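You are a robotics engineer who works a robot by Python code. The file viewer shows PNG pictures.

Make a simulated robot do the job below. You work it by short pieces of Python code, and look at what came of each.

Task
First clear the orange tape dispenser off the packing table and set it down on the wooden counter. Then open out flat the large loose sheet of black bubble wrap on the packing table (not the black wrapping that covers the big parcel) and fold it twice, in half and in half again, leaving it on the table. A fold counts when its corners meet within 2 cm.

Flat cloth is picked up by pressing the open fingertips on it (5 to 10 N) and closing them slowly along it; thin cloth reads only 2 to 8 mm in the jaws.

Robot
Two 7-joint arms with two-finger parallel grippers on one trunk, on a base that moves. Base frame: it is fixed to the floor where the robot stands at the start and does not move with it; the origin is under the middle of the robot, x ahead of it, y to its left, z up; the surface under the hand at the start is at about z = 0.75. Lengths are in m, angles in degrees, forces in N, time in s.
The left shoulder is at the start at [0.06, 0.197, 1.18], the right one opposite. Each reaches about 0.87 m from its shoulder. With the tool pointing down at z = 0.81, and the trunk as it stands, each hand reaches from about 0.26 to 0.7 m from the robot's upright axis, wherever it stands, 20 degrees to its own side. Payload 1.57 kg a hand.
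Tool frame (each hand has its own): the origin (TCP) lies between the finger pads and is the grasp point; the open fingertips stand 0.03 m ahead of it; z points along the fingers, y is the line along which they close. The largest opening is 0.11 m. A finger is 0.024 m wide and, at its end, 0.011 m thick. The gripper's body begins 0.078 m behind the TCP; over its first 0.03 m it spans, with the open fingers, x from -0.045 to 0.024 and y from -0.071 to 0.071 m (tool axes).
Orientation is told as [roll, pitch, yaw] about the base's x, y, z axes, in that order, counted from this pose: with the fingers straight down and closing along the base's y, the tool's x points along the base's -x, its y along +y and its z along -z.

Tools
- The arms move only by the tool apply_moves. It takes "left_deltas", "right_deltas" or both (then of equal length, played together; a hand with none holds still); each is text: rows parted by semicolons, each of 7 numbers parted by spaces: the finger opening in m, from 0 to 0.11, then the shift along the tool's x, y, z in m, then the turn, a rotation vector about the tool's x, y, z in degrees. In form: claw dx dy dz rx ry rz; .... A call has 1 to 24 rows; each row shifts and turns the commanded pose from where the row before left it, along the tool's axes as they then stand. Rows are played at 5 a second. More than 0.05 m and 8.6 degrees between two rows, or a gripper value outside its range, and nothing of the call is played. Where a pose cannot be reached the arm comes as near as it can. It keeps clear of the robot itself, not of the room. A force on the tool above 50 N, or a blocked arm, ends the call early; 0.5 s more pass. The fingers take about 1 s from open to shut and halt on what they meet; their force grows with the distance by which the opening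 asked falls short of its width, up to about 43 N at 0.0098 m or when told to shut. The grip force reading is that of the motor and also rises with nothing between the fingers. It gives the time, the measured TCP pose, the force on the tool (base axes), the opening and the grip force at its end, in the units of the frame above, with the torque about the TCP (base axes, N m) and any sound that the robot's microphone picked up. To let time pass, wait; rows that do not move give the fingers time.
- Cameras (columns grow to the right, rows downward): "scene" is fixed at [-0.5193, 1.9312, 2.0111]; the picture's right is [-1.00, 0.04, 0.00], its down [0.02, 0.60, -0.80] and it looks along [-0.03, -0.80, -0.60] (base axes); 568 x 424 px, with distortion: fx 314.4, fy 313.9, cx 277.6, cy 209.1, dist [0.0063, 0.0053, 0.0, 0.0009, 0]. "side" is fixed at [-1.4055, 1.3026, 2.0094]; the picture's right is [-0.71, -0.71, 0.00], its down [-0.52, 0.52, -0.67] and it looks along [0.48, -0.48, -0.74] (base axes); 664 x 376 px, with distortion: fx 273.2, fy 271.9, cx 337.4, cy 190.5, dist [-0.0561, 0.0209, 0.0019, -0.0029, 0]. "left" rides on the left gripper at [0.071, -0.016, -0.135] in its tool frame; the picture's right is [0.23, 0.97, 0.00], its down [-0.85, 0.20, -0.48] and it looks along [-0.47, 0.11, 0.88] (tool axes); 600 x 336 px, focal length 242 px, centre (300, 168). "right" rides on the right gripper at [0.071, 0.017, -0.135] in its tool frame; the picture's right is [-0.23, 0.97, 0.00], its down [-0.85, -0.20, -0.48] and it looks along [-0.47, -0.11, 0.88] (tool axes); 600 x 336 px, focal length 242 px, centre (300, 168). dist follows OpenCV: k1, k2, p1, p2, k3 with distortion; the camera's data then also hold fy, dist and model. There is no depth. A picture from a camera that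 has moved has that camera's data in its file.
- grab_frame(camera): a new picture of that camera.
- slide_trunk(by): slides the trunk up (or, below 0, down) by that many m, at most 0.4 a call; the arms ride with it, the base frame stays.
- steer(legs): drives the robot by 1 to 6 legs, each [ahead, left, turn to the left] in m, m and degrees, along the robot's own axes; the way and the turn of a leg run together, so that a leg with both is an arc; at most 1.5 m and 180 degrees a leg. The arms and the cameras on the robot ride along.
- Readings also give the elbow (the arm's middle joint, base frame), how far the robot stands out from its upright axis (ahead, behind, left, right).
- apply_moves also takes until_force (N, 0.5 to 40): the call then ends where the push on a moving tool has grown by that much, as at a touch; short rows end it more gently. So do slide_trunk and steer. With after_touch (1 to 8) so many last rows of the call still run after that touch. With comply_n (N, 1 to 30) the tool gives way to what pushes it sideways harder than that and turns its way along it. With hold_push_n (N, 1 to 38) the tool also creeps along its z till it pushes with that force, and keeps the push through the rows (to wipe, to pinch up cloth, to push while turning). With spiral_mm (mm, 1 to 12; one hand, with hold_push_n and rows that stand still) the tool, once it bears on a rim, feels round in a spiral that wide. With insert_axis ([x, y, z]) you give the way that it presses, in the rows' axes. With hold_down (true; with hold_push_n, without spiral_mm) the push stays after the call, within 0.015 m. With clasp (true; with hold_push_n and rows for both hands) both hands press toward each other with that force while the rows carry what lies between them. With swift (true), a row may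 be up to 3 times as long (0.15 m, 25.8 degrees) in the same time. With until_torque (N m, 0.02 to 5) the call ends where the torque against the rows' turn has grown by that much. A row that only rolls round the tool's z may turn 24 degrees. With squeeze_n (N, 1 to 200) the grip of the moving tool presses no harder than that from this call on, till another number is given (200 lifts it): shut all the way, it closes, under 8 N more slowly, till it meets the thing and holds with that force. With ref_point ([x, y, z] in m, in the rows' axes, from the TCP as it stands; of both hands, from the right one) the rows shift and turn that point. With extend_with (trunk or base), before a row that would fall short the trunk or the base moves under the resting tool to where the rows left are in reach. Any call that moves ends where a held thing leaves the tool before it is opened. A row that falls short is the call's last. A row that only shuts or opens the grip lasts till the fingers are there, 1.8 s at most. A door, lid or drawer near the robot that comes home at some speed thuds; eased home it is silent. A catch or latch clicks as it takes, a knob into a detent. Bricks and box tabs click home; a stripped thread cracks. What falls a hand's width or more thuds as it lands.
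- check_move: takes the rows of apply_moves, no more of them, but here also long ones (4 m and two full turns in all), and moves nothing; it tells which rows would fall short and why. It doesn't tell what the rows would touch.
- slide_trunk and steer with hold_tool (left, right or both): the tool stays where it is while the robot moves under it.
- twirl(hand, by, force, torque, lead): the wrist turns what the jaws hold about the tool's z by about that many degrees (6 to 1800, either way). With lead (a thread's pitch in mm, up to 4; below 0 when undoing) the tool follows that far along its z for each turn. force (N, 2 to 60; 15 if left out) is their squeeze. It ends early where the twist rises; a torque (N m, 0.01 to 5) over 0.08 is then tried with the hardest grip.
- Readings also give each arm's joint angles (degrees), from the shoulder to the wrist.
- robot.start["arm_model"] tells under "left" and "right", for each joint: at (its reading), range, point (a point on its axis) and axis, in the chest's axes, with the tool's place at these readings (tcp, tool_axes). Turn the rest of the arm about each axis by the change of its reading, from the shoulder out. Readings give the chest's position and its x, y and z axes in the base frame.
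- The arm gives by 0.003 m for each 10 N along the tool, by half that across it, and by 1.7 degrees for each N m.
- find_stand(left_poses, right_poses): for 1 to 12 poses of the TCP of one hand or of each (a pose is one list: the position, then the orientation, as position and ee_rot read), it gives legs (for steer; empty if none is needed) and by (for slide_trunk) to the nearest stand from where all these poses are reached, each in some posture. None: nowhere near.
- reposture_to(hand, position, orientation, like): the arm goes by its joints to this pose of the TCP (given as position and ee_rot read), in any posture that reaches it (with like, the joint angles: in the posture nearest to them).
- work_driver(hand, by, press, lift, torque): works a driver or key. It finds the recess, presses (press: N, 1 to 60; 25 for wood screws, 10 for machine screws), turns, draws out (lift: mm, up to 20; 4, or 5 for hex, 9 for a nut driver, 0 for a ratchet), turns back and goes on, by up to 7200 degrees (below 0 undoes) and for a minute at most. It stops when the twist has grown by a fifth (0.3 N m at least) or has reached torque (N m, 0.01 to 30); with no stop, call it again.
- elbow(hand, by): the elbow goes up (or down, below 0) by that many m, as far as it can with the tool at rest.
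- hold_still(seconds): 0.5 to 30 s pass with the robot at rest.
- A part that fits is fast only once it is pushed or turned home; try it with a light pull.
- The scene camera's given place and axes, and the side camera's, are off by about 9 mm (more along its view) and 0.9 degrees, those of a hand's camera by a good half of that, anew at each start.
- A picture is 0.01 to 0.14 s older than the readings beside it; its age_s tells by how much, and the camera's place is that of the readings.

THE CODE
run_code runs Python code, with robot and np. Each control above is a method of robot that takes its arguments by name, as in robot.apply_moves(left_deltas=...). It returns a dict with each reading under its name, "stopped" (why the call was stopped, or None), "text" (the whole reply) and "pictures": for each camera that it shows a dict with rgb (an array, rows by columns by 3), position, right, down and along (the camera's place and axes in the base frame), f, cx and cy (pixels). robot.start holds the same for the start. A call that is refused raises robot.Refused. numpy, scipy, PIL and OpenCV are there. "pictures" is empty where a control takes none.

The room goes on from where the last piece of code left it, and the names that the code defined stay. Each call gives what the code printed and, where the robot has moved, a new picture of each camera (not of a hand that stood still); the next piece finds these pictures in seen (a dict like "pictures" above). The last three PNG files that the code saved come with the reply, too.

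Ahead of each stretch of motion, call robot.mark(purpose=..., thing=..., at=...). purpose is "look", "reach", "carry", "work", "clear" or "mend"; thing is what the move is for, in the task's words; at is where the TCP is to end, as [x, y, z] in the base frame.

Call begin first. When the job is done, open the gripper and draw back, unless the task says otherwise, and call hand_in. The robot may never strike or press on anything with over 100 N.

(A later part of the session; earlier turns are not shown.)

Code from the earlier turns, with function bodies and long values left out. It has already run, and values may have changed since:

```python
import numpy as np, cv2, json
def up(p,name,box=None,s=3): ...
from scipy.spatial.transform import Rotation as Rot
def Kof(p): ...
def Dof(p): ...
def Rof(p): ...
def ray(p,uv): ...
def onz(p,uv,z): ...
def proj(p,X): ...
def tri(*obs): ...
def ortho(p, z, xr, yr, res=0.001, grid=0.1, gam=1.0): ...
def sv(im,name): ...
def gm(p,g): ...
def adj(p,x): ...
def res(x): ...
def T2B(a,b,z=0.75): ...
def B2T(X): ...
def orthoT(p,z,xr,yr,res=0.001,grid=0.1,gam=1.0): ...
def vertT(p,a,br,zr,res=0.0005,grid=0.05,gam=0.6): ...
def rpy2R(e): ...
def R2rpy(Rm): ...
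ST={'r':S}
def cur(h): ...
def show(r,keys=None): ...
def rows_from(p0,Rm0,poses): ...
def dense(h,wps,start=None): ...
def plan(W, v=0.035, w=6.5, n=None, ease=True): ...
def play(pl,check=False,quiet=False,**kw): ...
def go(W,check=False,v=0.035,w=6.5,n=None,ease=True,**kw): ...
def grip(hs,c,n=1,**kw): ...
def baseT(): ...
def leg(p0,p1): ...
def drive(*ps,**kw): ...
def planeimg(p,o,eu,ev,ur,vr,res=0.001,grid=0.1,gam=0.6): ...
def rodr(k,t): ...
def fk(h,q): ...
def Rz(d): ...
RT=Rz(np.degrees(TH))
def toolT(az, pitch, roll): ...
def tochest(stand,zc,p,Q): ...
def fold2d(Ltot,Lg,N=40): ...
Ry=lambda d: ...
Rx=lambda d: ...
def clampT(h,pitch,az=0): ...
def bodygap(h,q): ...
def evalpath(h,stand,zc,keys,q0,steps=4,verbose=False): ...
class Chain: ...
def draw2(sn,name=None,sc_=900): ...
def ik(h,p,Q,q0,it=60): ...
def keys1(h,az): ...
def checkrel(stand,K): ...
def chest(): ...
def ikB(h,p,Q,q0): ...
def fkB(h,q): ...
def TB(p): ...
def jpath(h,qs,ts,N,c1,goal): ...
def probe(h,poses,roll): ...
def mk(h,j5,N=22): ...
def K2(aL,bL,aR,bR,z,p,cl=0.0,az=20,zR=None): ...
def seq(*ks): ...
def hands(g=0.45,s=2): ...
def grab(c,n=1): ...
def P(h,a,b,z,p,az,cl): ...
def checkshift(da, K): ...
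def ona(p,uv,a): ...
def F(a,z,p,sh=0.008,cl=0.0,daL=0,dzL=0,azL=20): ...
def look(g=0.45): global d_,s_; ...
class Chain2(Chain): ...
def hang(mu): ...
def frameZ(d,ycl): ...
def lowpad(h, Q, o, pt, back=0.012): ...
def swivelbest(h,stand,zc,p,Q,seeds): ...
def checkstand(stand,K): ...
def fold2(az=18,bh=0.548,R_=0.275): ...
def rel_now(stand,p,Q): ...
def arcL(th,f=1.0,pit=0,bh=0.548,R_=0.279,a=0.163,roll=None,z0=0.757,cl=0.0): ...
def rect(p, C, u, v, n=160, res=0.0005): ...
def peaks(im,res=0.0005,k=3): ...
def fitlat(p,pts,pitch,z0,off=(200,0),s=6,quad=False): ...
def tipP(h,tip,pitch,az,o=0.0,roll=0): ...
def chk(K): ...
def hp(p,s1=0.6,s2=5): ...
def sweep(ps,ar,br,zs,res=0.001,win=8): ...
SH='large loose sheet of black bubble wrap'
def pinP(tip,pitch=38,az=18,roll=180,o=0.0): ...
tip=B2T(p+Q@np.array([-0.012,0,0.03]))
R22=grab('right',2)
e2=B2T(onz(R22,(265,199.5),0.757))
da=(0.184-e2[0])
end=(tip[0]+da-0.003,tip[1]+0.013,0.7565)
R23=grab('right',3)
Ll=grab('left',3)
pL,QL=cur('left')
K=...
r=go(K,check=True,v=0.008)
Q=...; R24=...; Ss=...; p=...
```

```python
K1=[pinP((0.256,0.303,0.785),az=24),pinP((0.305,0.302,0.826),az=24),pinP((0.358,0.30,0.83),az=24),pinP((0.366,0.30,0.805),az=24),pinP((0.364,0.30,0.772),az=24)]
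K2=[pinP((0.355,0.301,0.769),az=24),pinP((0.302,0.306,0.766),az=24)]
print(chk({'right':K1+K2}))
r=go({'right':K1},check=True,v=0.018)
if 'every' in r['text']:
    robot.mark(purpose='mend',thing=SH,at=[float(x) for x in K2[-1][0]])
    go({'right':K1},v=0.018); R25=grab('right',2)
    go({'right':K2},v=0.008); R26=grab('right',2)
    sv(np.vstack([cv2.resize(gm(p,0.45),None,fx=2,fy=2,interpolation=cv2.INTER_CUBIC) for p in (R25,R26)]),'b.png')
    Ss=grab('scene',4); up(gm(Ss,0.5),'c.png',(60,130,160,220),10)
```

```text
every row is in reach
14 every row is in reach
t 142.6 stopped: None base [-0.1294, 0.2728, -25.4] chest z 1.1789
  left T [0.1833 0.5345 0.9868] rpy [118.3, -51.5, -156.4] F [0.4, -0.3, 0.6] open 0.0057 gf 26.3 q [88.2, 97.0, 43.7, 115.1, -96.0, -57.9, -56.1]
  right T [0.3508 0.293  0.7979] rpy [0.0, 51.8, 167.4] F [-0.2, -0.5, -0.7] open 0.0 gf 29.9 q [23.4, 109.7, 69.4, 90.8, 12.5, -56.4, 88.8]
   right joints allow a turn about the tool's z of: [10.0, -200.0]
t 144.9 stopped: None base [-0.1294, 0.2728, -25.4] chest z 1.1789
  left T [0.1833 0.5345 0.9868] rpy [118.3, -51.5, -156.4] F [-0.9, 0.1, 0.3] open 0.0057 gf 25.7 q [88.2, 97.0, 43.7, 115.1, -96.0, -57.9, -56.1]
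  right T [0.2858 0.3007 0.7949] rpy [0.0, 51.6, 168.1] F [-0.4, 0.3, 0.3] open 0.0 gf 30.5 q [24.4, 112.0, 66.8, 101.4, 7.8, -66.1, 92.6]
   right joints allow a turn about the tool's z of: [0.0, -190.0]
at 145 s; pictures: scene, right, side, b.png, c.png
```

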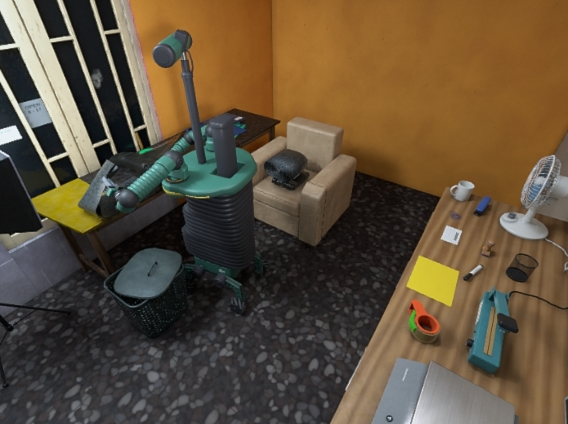

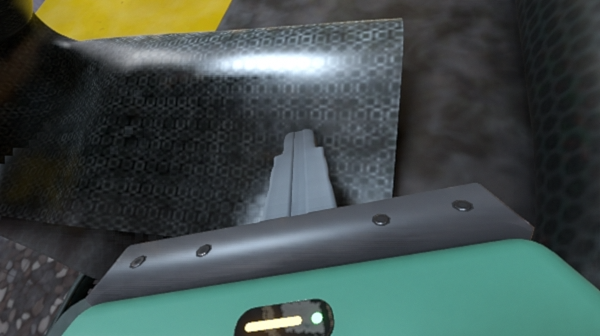

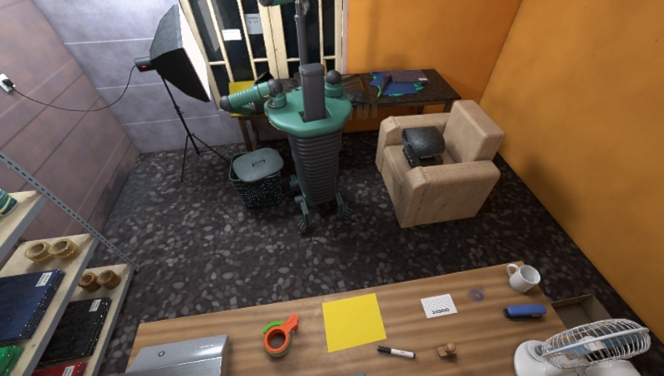

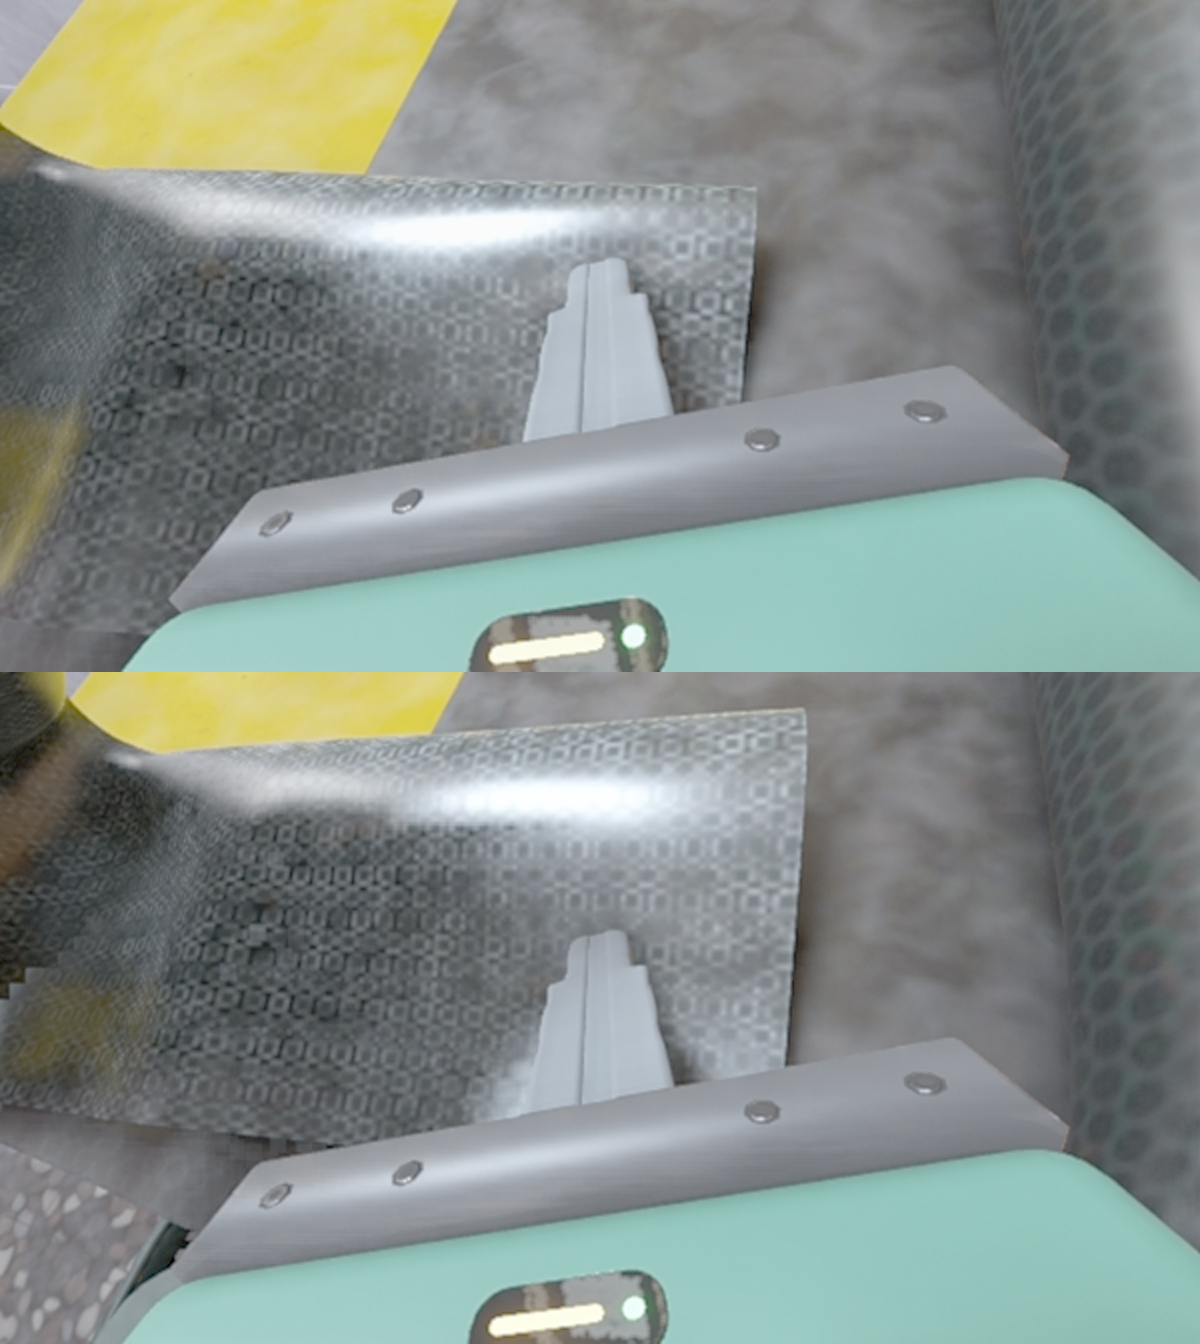

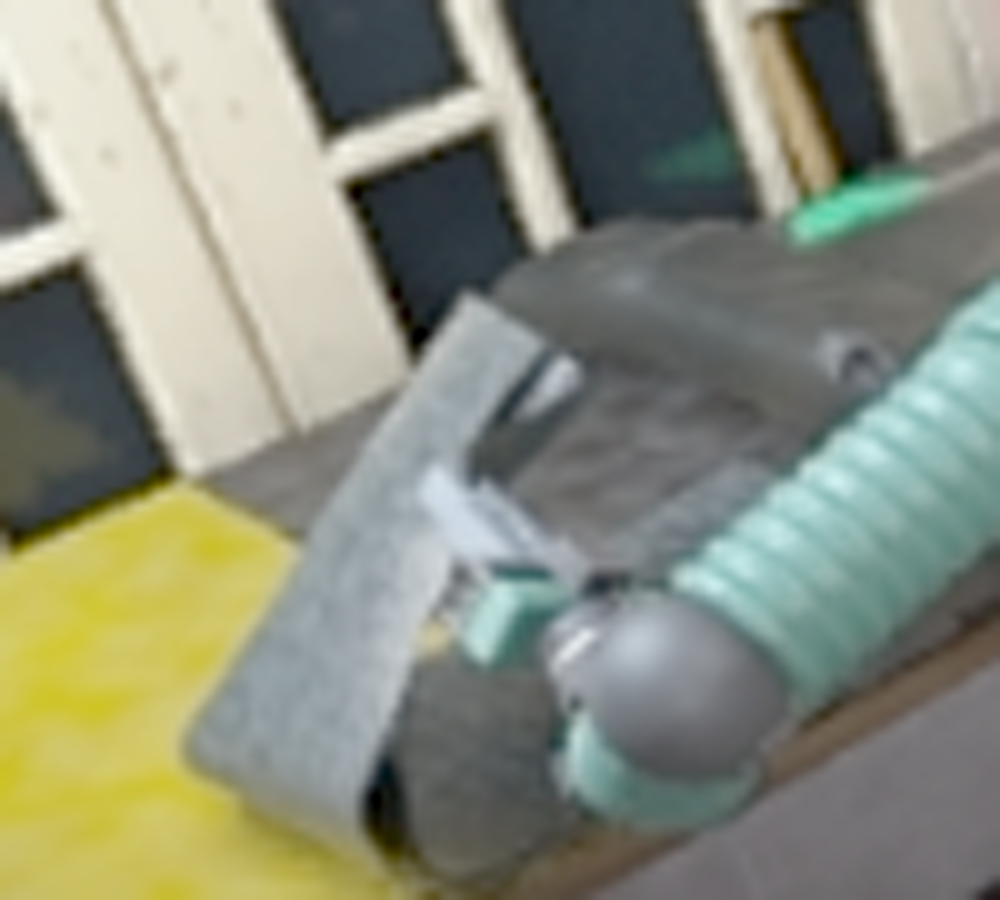

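```python
sv(np.vstack([orthoT(p,0.756,(0.14,0.46),(0.2,0.72),0.0006,0.05,0.4) for p in (R24,R25,R26)]),'a.png')
```

```text
at 145 s; pictures: a.png
```

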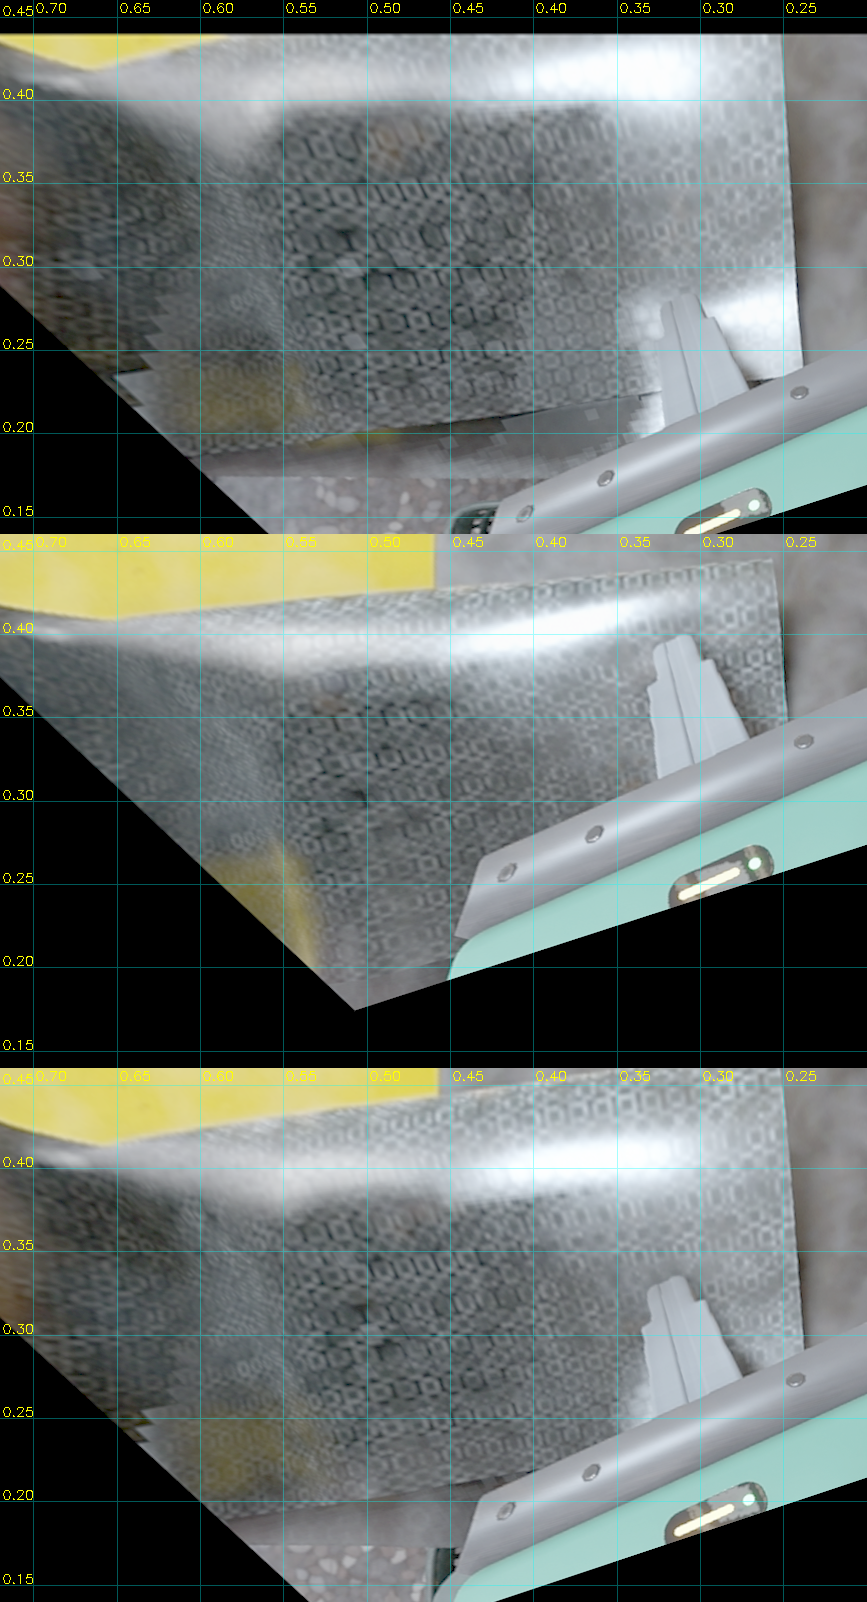

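```python
Ss=grab('scene',12); Ll=grab('left',6)
sv(vertT(Ss,0.178,(0.3,0.85),(0.7,1.15),0.0005,0.05,0.5),'a.png')
up(gm(Ll,0.35),'b.png',None,2.5)
print(np.round(B2T(Ll['position']),3),np.round(B2T(Ll['along']),2),np.round(B2T(Ll['right']),2),np.round(B2T(Ll['down']),2))
```

```text
[0.077 0.575 0.881] [ 0.68 -0.26  0.68] [0.01 0.93 0.36] [-0.73 -0.24  0.64]
at 145 s; pictures: a.png, b.png
```

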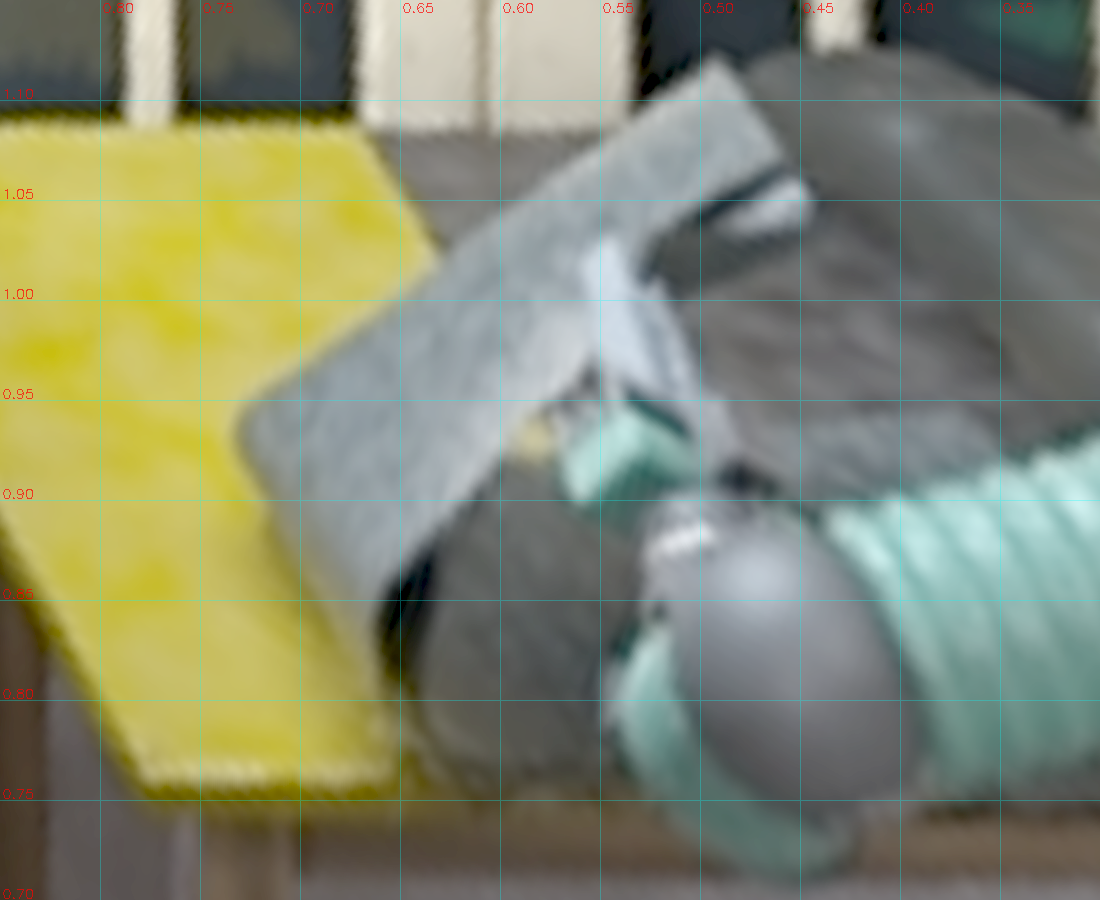

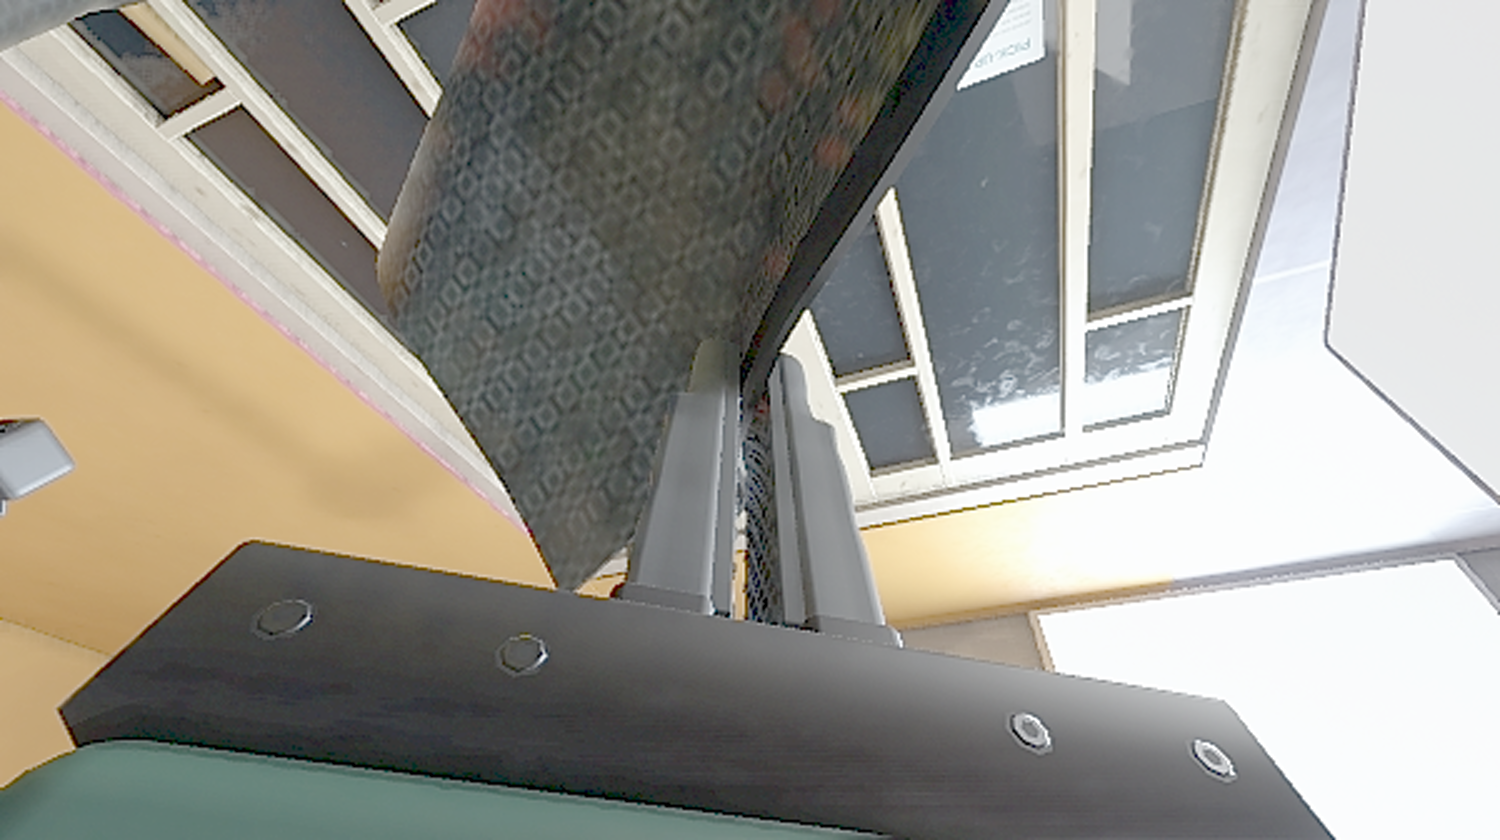

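```python
for pit,az in ((18,50),(22,50),(26,50)):
    K=[pinP((0.285,0.297,0.805),36,27),pinP((0.235,0.25,0.825),28,38),pinP((0.182,0.19,0.812),pit,az)]
    r=go({'right':K},check=True,v=0.025)
    if 'every' in r['text']: break
if 'every' in r['text']:
    robot.mark(purpose='clear',thing=SH,at=[float(x) for x in K[-1][0]])
    go({'right':K},v=0.025); R27=grab('right',4); up(gm(R27,0.45),'b.png',None,2.5)
    sv(orthoT(R27,0.754,(0.14,0.46),(0.2,0.72),0.0005,0.05,0.4),'a.png')
```

```text
11 every row is in reach
t 147.5 stopped: None base [-0.1294, 0.2728, -25.4] chest z 1.1785
  left T [0.1833 0.534  0.987 ] rpy [118.3, -51.5, -156.4] F [0.2, 0.6, 0.7] open 0.0057 gf 26.3 q [88.1, 97.1, 43.7, 114.9, -96.0, -57.9, -56.0]
  right T [0.1654 0.1698 0.8317] rpy [0.6, 72.2, -166.2] F [-0.7, -0.6, -0.2] open 0.0 gf 30.0 q [68.9, 106.3, 35.4, 129.0, -54.2, -40.3, 108.5]
   right joints allow a turn about the tool's z of: [160.0, -340.0]
at 148 s; pictures: scene, right, side, b.png, a.png
```

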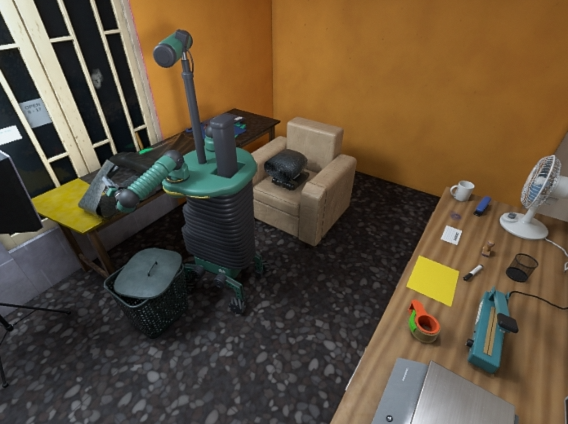

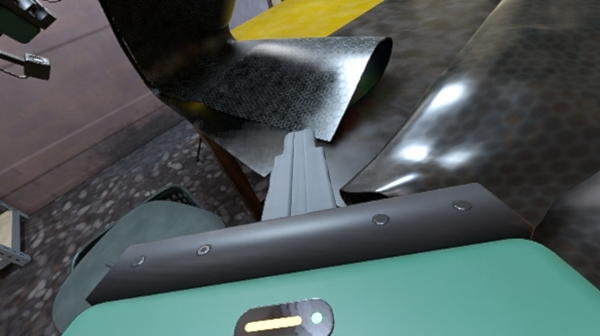

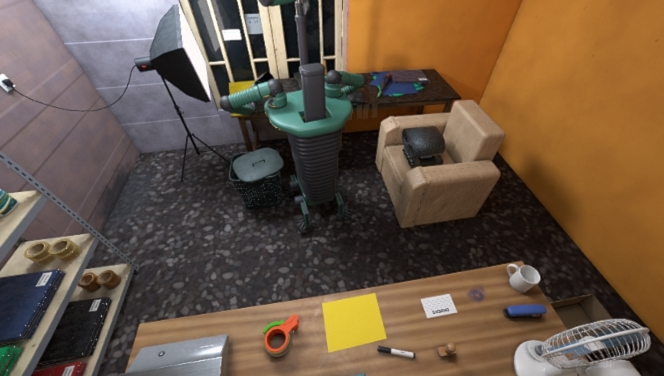

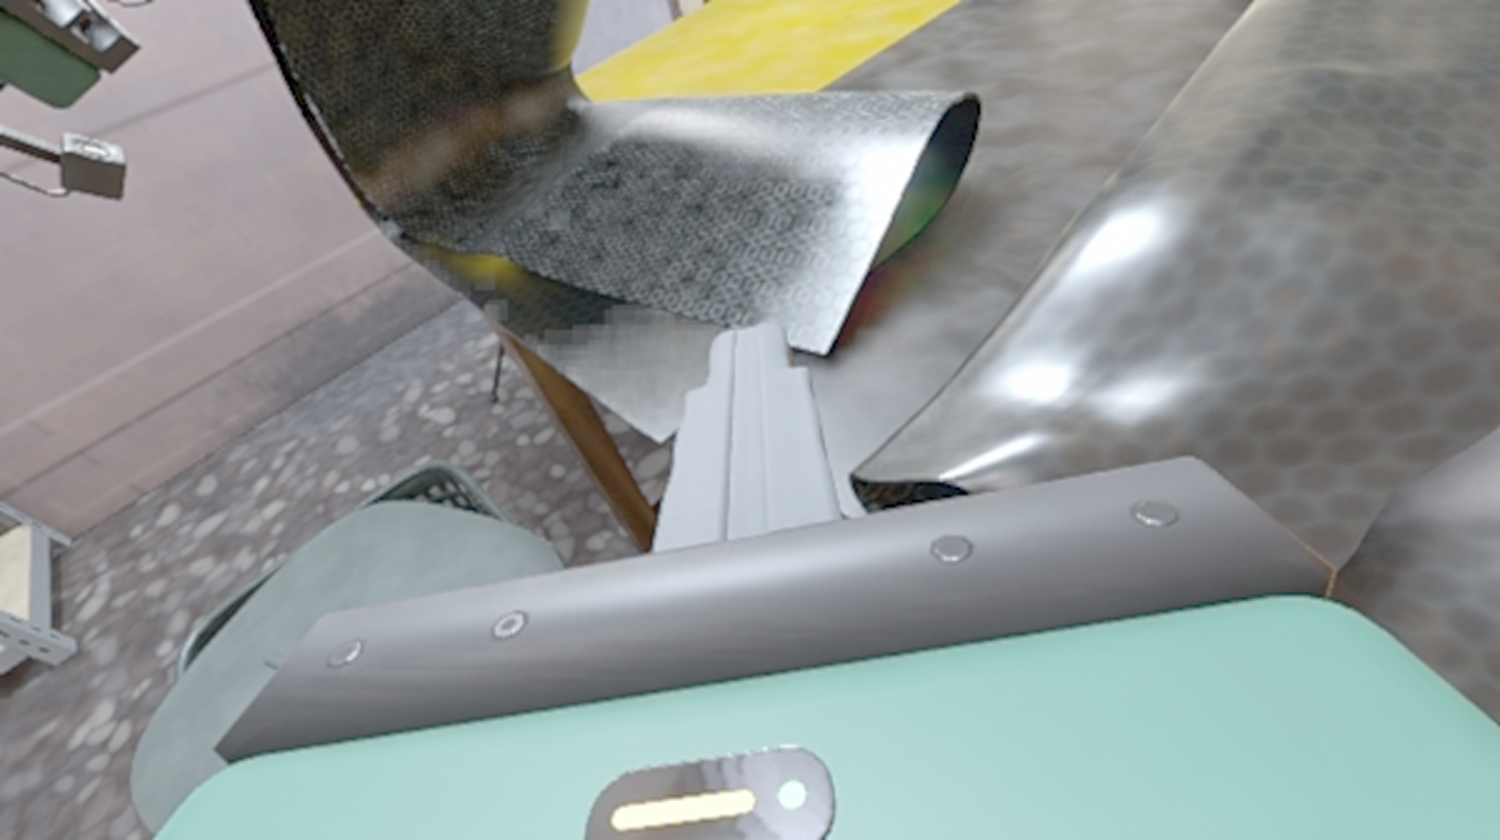

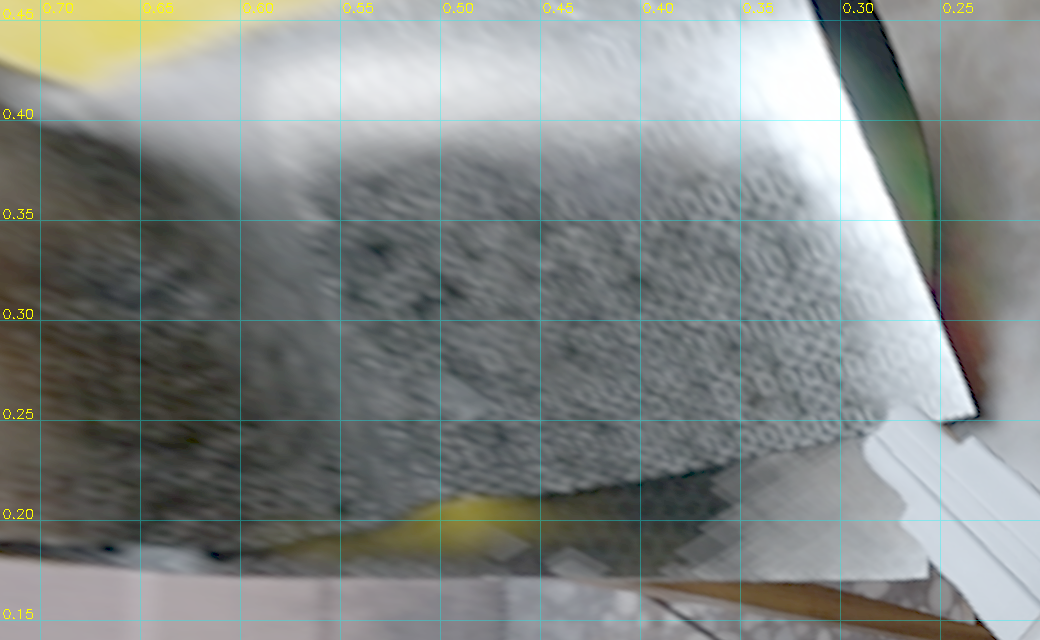

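```python
def flapP(a,b,z,roll,pit=0,az=18,cl=0.0): return (T2B(a,b,z),RT@Ry(pit)@Rx(roll)@clampT('left',4,az),cl)
p,Q=cur('left'); print(np.degrees(Rot.from_matrix(Q.T@flapP(0,0,0,123.2)[1]).magnitude()))
for pit in (0,8,16,24):
    K=[flapP(0.18,0.455,0.925,143,pit*0.3),flapP(0.175,0.39,0.85,160,pit*0.7),flapP(0.17,0.364,0.785,178,pit)]
    print(pit,chk({'left':K})[:400].replace('\n',' | '))
    print(np.round(ikB('left',K[-1][0],K[-1][1],np.array(ST['r']['left_joint angles']))[0]))
```

```text
0.30622707079667083
0 every row is in reach
[  94.  132.   36.   97. -126.  -38. -110.]
8 every row is in reach
[  97.  129.   36.  105. -116.  -27. -117.]
16 every row is in reach
[ 102.  129.   39.  112.  -97.  -14. -134.]
24 every row is in reach
[  86.  117.   39.  117.  -61.  -24. -153.]
at 148 s; pictures: scene, side
```

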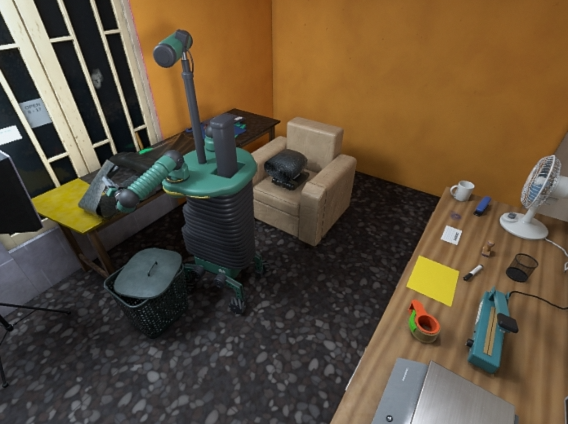

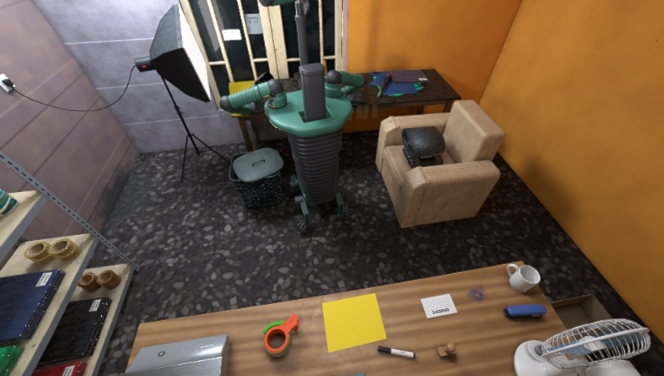

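```python
K=[flapP(0.18,0.455,0.925,143,0),flapP(0.175,0.392,0.848,160,0)]
r=go({'left':K},check=True,v=0.022)
if 'every' in r['text']:
    robot.mark(purpose='work',thing=SH,at=[float(x) for x in K[-1][0]])
    go({'left':K},v=0.022); R28=grab('right',4); L28=grab('left',4); Ss=grab('scene',6)
    up(gm(R28,0.45),'b.png',None,2.5); up(gm(L28,0.45),'c.png',None,2.5)
    sv(vertT(Ss,0.178,(0.15,0.85),(0.7,1.1),0.0007,0.05,0.5),'a.png')
```

```text
12 every row is in reach
t 150.9 stopped: None base [-0.1294, 0.2728, -25.4] chest z 1.179
  left T [0.1758 0.3928 0.8497] rpy [100.0, -17.7, -145.4] F [0.4, -0.4, 0.6] open 0.0057 gf 26.2 q [80.4, 116.4, 33.9, 105.7, -103.4, -54.4, -102.5]
  right T [0.1659 0.1696 0.8317] rpy [0.5, 72.2, -166.3] F [0.4, 0.1, 0.8] open 0.0 gf 29.9 q [68.8, 106.4, 35.4, 128.9, -54.2, -40.3, 108.5]
   left joints allow a turn about the tool's z of: [90.0, -270.0]
at 151 s; pictures: scene, left, side, b.png, c.png, a.png
```

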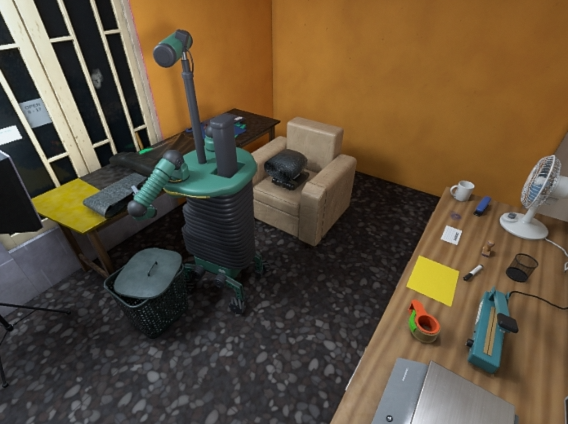

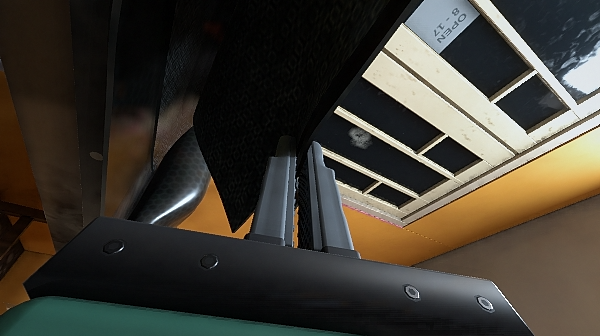

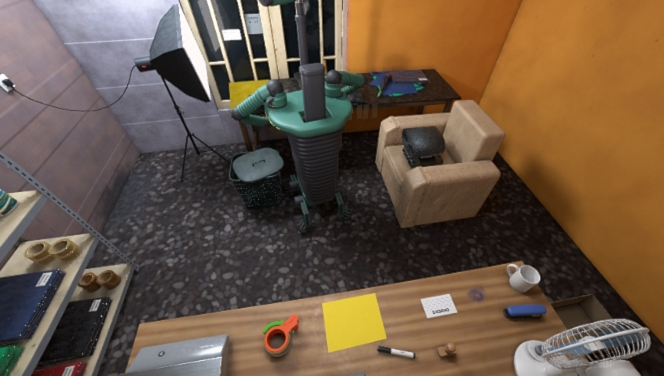

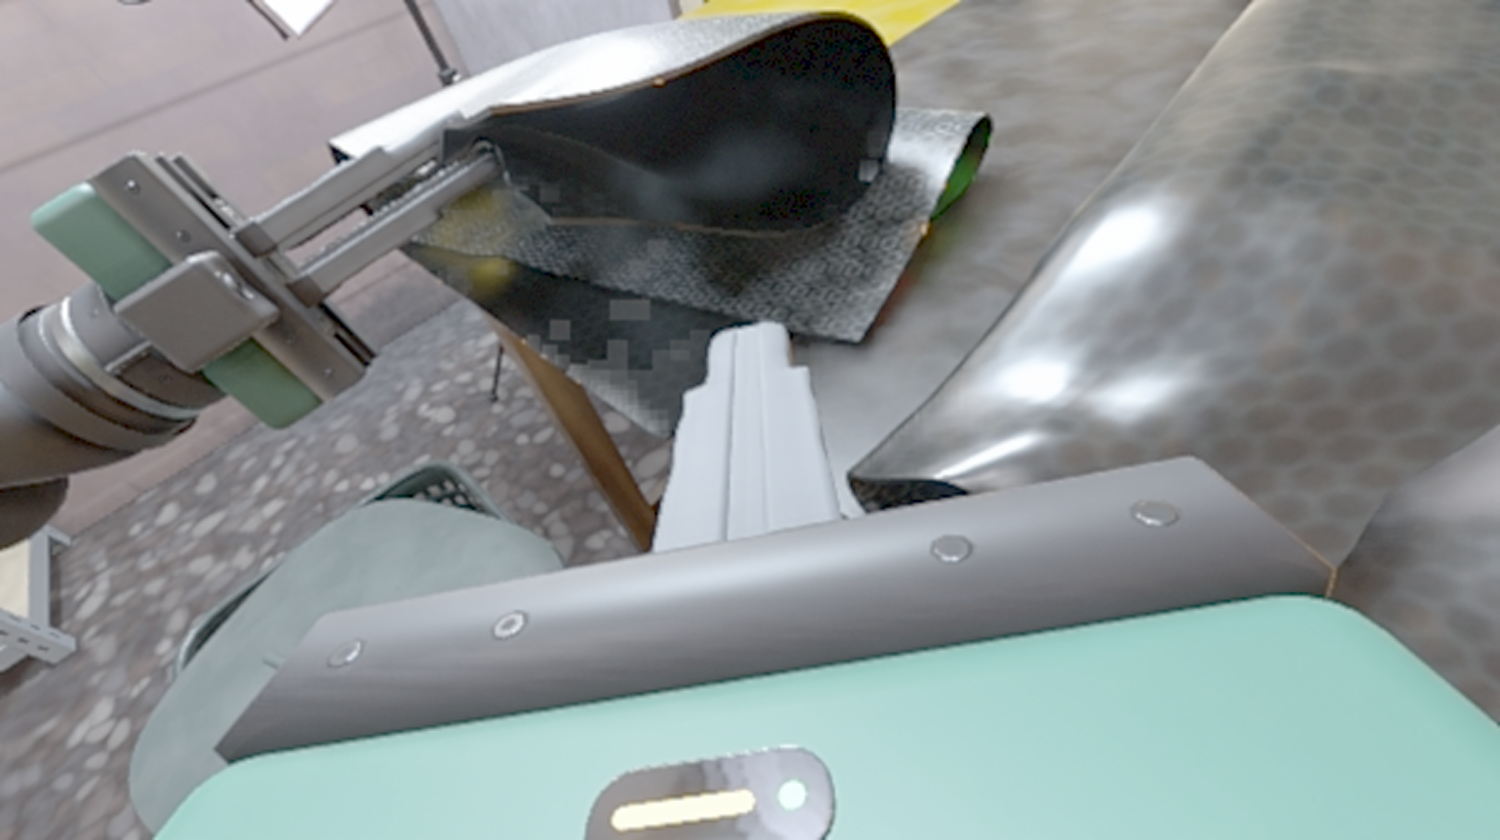

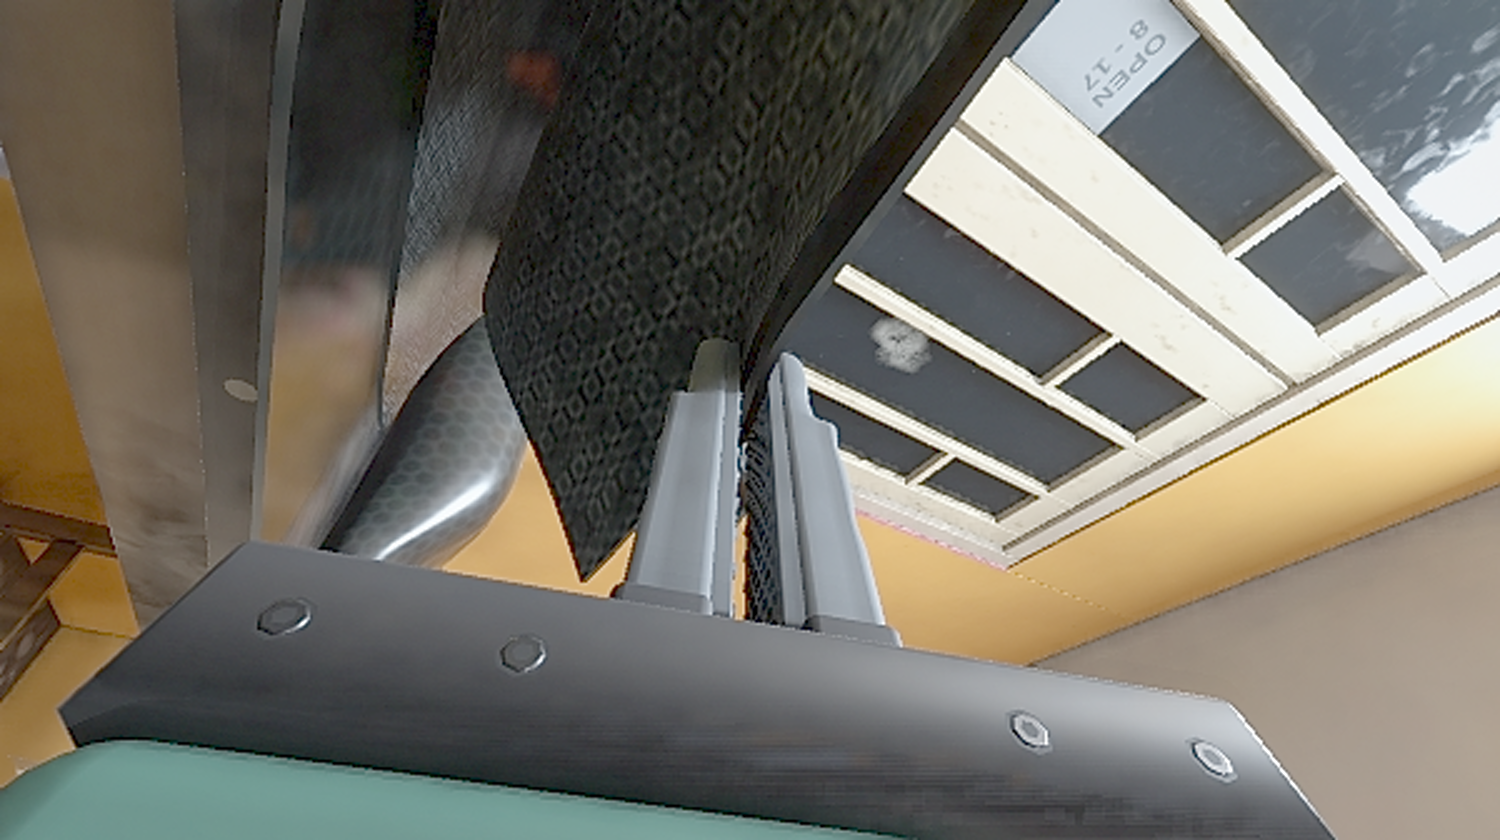

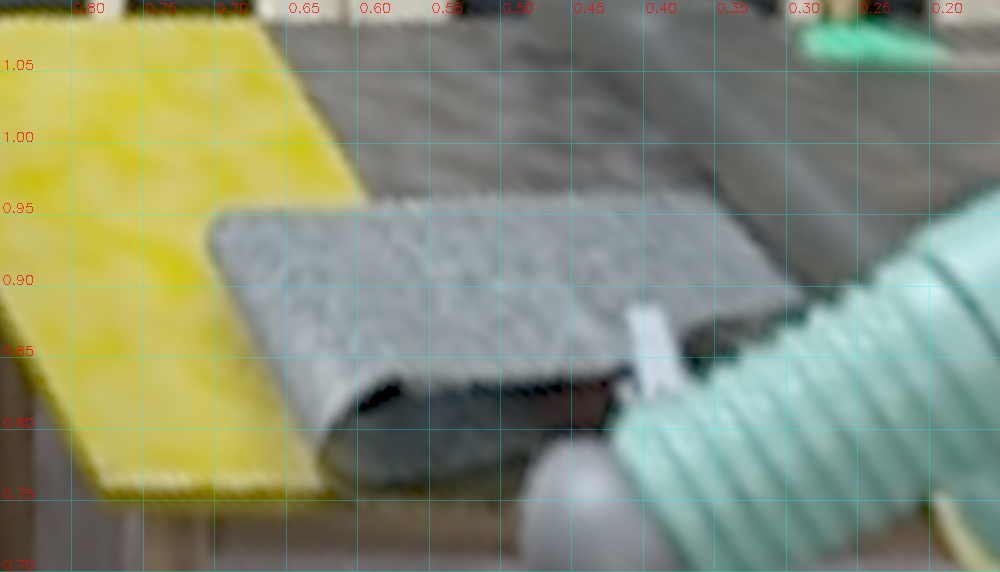

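```python
for nm,uv,z in [('L2 corner',(345,137),0.754),('L1 corner',(267,174.5),0.752),('L2 edge',(240,111),0.757),('L2 edge',(200,101),0.76)]:
    print(nm,np.round(B2T(onz(R28,uv,z)),3))
X,e=tri((R28,(220,89)),(L28,(233,232))); print('L3 corner',np.round(B2T(X),3),e)
from scipy.spatial import cKDTree
import time, copy
class Sheet:
    def __init__(s,nu=41,nv=25,Y=150.,G=50.,Lb=0.058,t=0.0045,mus=0.6,mut=0.4,diag=0.0,dt=None):
        s.nu,s.nv=nu,nv; s.hu=0.77/(nu-1); s.hv=0.457/(nv-1); s.Y,s.G,s.B,s.t,s.mus,s.mut,s.diag=Y,G,Lb**3,t,mus,mut,diag
        s.N=nu*nv; s.m=s.hu*s.hv/9.81; s.kc=0.5*Y
        s.dt=dt or 0.55*np.sqrt(s.m/Y)
        wu=np.ones(nu);wu[[0,-1]]=.5;wv=np.ones(nv);wv[[0,-1]]=.5; s.wu,s.wv=wu,wv; s.W=np.outer(wu,wv)*s.hu*s.hv
        U,V=np.meshgrid(np.arange(nu)*s.hu,np.arange(nv)*s.hv,indexing='ij'); s.UV=np.c_[U.ravel(),V.ravel()]
        I=np.arange(s.N).reshape(nu,nv); a,b,c,d=I[:-1,:-1].ravel(),I[1:,:-1].ravel(),I[1:,1:].ravel(),I[:-1,1:].ravel()
        s.T=np.r_[np.c_[a,b,c],np.c_[a,c,d]]; s.TUV=s.UV[s.T].mean(1)
        s.V=np.zeros((3,nu,nv)); s.fs=np.zeros((2,s.N,3)); s.ft=np.zeros((2,s.N)); s.time=0; s.grips={}; s.balls={}; s.damp=6.
    def pairs(s):
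        P=s.X.reshape(3,-1).T; A=P[s.T]; C=A.mean(1)
        e1=A[:,1]-A[:,0];e2=A[:,2]-A[:,0]; n=np.cross(e1,e2); n/=np.linalg.norm(n,axis=1,keepdims=True)
        m=cKDTree(P).sparse_distance_matrix(cKDTree(C),max(s.hu,s.hv)*0.9,output_type='ndarray'); i,j=m['i'],m['j']
        k=np.linalg.norm(s.UV[i]-s.TUV[j],axis=1)>1.6*s.hu; i,j=i[k],j[k]
        r=P[i]-A[j,0]; d=(r*n[j]).sum(1); k=np.abs(d)<s.t+0.003; i,j,r,d=i[k],j[k],r[k],d[k]
        a11=(e1[j]**2).sum(1);a22=(e2[j]**2).sum(1);a12=(e1[j]*e2[j]).sum(1);b1=(r*e1[j]).sum(1);b2=(r*e2[j]).sum(1);D=a11*a22-a12**2
        w1=(a22*b1-a12*b2)/D;w2=(a11*b2-a12*b1)/D; w=np.c_[1-w1-w2,w1,w2]; out=np.maximum(0,-w.min(1)); k=out<0.08
        i,j,d,w,out=i[k],j[k],d[k],w[k],out[k]; side=(d>0).astype(int)
        o=np.argsort(-(np.abs(d)+out*0.02)); slot=np.full((2,s.N),-1); slot[side[o],i[o]]=o; s.fs[slot<0]=0; k=slot[slot>=0]
        s.ci,s.cs,s.cn=i[k],side[k],(n[j[k]]*np.sign(d[k])[:,None]); w=np.clip(w[k],0,1); w/=w.sum(1,keepdims=True); M=len(k)
        import scipy.sparse as sp
        s.J=sp.csr_matrix((np.c_[np.ones(M),-w].ravel(),(np.repeat(np.arange(M),4),np.c_[s.ci,s.T[j[k]]].ravel())),shape=(M,s.N)); s.JT=s.J.T.tocsr()
    def internal(s):
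        X=s.X; F=np.zeros_like(X); hu,hv=s.hu,s.hv
        eu=X[:,1:]-X[:,:-1]; ev=X[:,:,1:]-X[:,:,:-1]
        lu=np.sqrt((eu*eu).sum(0)); lv=np.sqrt((ev*ev).sum(0))
        gu=eu*(s.Y*(1-hu/lu)*s.wv[None,:]); gv=ev*(s.Y*(1-hv/lv)*s.wu[:,None])
        cu=.5*(eu[:,:,1:]+eu[:,:,:-1]); cv=.5*(ev[:,1:]+ev[:,:-1]); g=s.G*(cu*cv).sum(0)/(hu*hv)*.5
        tw=(eu[:,:,1:]-eu[:,:,:-1]); kt=2*s.B/(hu*hv)+s.diag*(tw*tw).sum(0)/(hu*hv); tw=tw*kt
        gu[:,:,1:]+=g*cv+tw; gu[:,:,:-1]+=g*cv-tw; gv[:,1:]+=g*cu; gv[:,:-1]+=g*cu
        du=eu[:,1:]-eu[:,:-1]; q=(du*du).sum(0)/hu**2; du=du*(s.B*hv/hu**3*(1+q/6+q*q/12)*s.wv[None,:]); gu[:,1:]+=du; gu[:,:-1]-=du
        dv=ev[:,:,1:]-ev[:,:,:-1]; q=(dv*dv).sum(0)/hv**2; dv=dv*(s.B*hu/hv**3*(1+q/6+q*q/12)*s.wu[:,None]); gv[:,:,1:]+=dv; gv[:,:,:-1]-=dv
        F[:,1:]-=gu;F[:,:-1]+=gu;F[:,:,1:]-=gv;F[:,:,:-1]+=gv; F[2]-=s.W
        return F
    def run(s,T,cb=None):
        n=int(T/s.dt); dt=s.dt; kc=s.kc; cd=0.15*np.sqrt(kc*s.m)
        for k in range(n):
            if k%12==0:
                if cb: cb(min(1,(k+12)/n))
                s.pairs()
            F=s.internal().reshape(3,-1); P=s.X.reshape(3,-1); V=s.V.reshape(3,-1)
            if len(s.ci):
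                r=s.J@P.T; v=s.J@V.T; d=(r*s.cn).sum(1); vn=(v*s.cn).sum(1); fn=np.maximum(0,(kc*.5*(s.t-d)-cd*.5*vn))*(d<s.t)
                f=s.fs[s.cs,s.ci]-kc*.1*dt*v; f-=(f*s.cn).sum(1)[:,None]*s.cn; f*=np.minimum(1,s.mus*fn/(np.sqrt((f*f).sum(1))+1e-12))[:,None]; s.fs[s.cs,s.ci]=f
                F+=(s.JT@(f+fn[:,None]*s.cn)).T; s.fn=fn
            on=(P[0]>s.edge)&(P[2]<0)&(P[2]>-0.004); fn=np.maximum(0,-kc*P[2]-cd*V[2])*on; f=s.ft-kc*.2*dt*V[:2]; f*=np.minimum(1,s.mut*fn/(np.sqrt((f*f).sum(0))+1e-12)); s.ft=f; F[:2]+=f; F[2]+=fn
            for c,R in s.balls.values():
                r=P-np.array(c)[:,None]; d=np.sqrt((r*r).sum(0)); F+=r*(kc*.3*np.maximum(0,R-d)/d)
            for g in s.grips.values():
                f=(g['x']-P[:,g['i']])*kc*.5-cd*V[:,g['i']]; F[:,g['i']]+=f; g['f']=0.995*g['f']+0.005*f
            V+=dt*F/s.m; V*=1-s.damp*dt; P+=dt*V
        s.time+=T
    def init(s,a0=0.172,b0=0.257,R=0.025):
        v=np.arange(s.nv)*s.hv; L=(0.457-np.pi*R)/2; a=np.zeros(s.nv);z=np.zeros(s.nv)
        for j,x in enumerate(v):
            if x<L: a[j],z[j]=x,0
            elif x<L+np.pi*R: t=(x-L)/R; a[j],z[j]=L+R*np.sin(t),R-R*np.cos(t)
            else: y=x-L-np.pi*R; a[j],z[j]=L-y*0.985,2*R-y*0.17
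        s.X=np.zeros((3,s.nu,s.nv)); s.X[0]=a0+a[None]; s.X[2]=z[None]+1e-4; s.X[1]=b0+np.arange(s.nu)[:,None]*s.hu; s.edge=0.0
    def grab(s,nm,ij,c=None):
        i=np.array([a*s.nv+b for a,b in ij]); x=s.X.reshape(3,-1)[:,i].copy(); c=x.mean(1) if c is None else np.array(c)
        s.grips[nm]=dict(i=i,x=x,loc=x-c[:,None],c=c,R=np.eye(3),f=0*x)
    def move(s,T,**tg):
        st={k:(s.grips[k]['c'].copy(),s.grips[k]['R'].copy()) for k in tg}
        def cb(f):
            for k,(c,R) in tg.items():
                g=s.grips[k]; g['c']=st[k][0]+f*(np.array(c)-st[k][0]); g['R']=Rot.from_rotvec(f*Rot.from_matrix(R@st[k][1].T).as_rotvec()).as_matrix()@st[k][1]; g['x']=g['c'][:,None]+g['R']@g['loc']
        s.run(T,cb)
    def corners(s):
        return np.array([s.X[:,0,0],s.X[:,0,-1],s.X[:,-1,-1],s.X[:,-1,0]])
    def rep(s,tag=''):
        c=s.corners(); print(tag,' '.join(str(np.round(x,3)) for x in c),'max d %.3f'%max(np.linalg.norm(c[i]-c[j]) for i in range(4) for j in range(i)),'v %.4f'%np.abs(s.V).max(),{k:np.round(g['f'].sum(1),3).tolist() for k,g in s.grips.items()})
def render(s,p,sc=1.5):
    P=s.X.reshape(3,-1); XB=T2B(P[0],P[1],P[2]+0.752).T; uv=proj(p,XB)*sc; im=np.full((int(p['rgb'].shape[0]*sc),int(p['rgb'].shape[1]*sc),3),230,np.uint8)
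    A=XB[s.T]; C=A.mean(1); n=np.cross(A[:,1]-A[:,0],A[:,2]-A[:,0]); n/=np.linalg.norm(n,axis=1,keepdims=True); v=C-p['position']; d=np.linalg.norm(v,axis=1); c=(n*v).sum(1)/d
    for k in np.argsort(-d):
        q=uv[s.T[k]]
        if q.min()<-3000: continue
        g=70+170*abs(n[k]@np.array([-.3,.3,.9])); col=(g,g,g) if c[k]<0 else (g*.5,g*.7,g)
        cv2.fillConvexPoly(im,(q*16).astype(np.int32),col,cv2.LINE_AA,4)
    I=np.arange(s.N).reshape(s.nu,s.nv)
    for e in (I[0],I[-1],I[:,0],I[:,-1]):
        q=uv[e]; q=q[q.min(1)>-3000]; cv2.polylines(im,[(q*16).astype(np.int32)],False,(255,0,0),1,cv2.LINE_AA,4)
    return im
t0=time.time(); s0=Sheet(); s0.init(); s0.run(1.0); s0.rep(); print(s0.dt,time.time()-t0,s0.X[2].max(),s0.X[0].max())
```

```text
L2 corner [0.269 0.223 0.754]
L1 corner [0.177 0.259 0.752]
L2 edge [0.232 0.391 0.757]
L2 edge [0.21  0.483 0.76 ]
L3 corner [0.18  0.28  0.848] [0.0018256302172671964, 0.001825630217266982]
 [ 0.172  0.257 -0.   ] [0.181 0.257 0.004] [0.181 1.027 0.004] [ 0.172  1.027 -0.   ] max d 0.770 v 0.0113 {}
0.00027450509039721145 4.103621006011963 0.051807353876329634 0.38703941889613713
at 151 s; pictures: none, as the robot has not moved
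```

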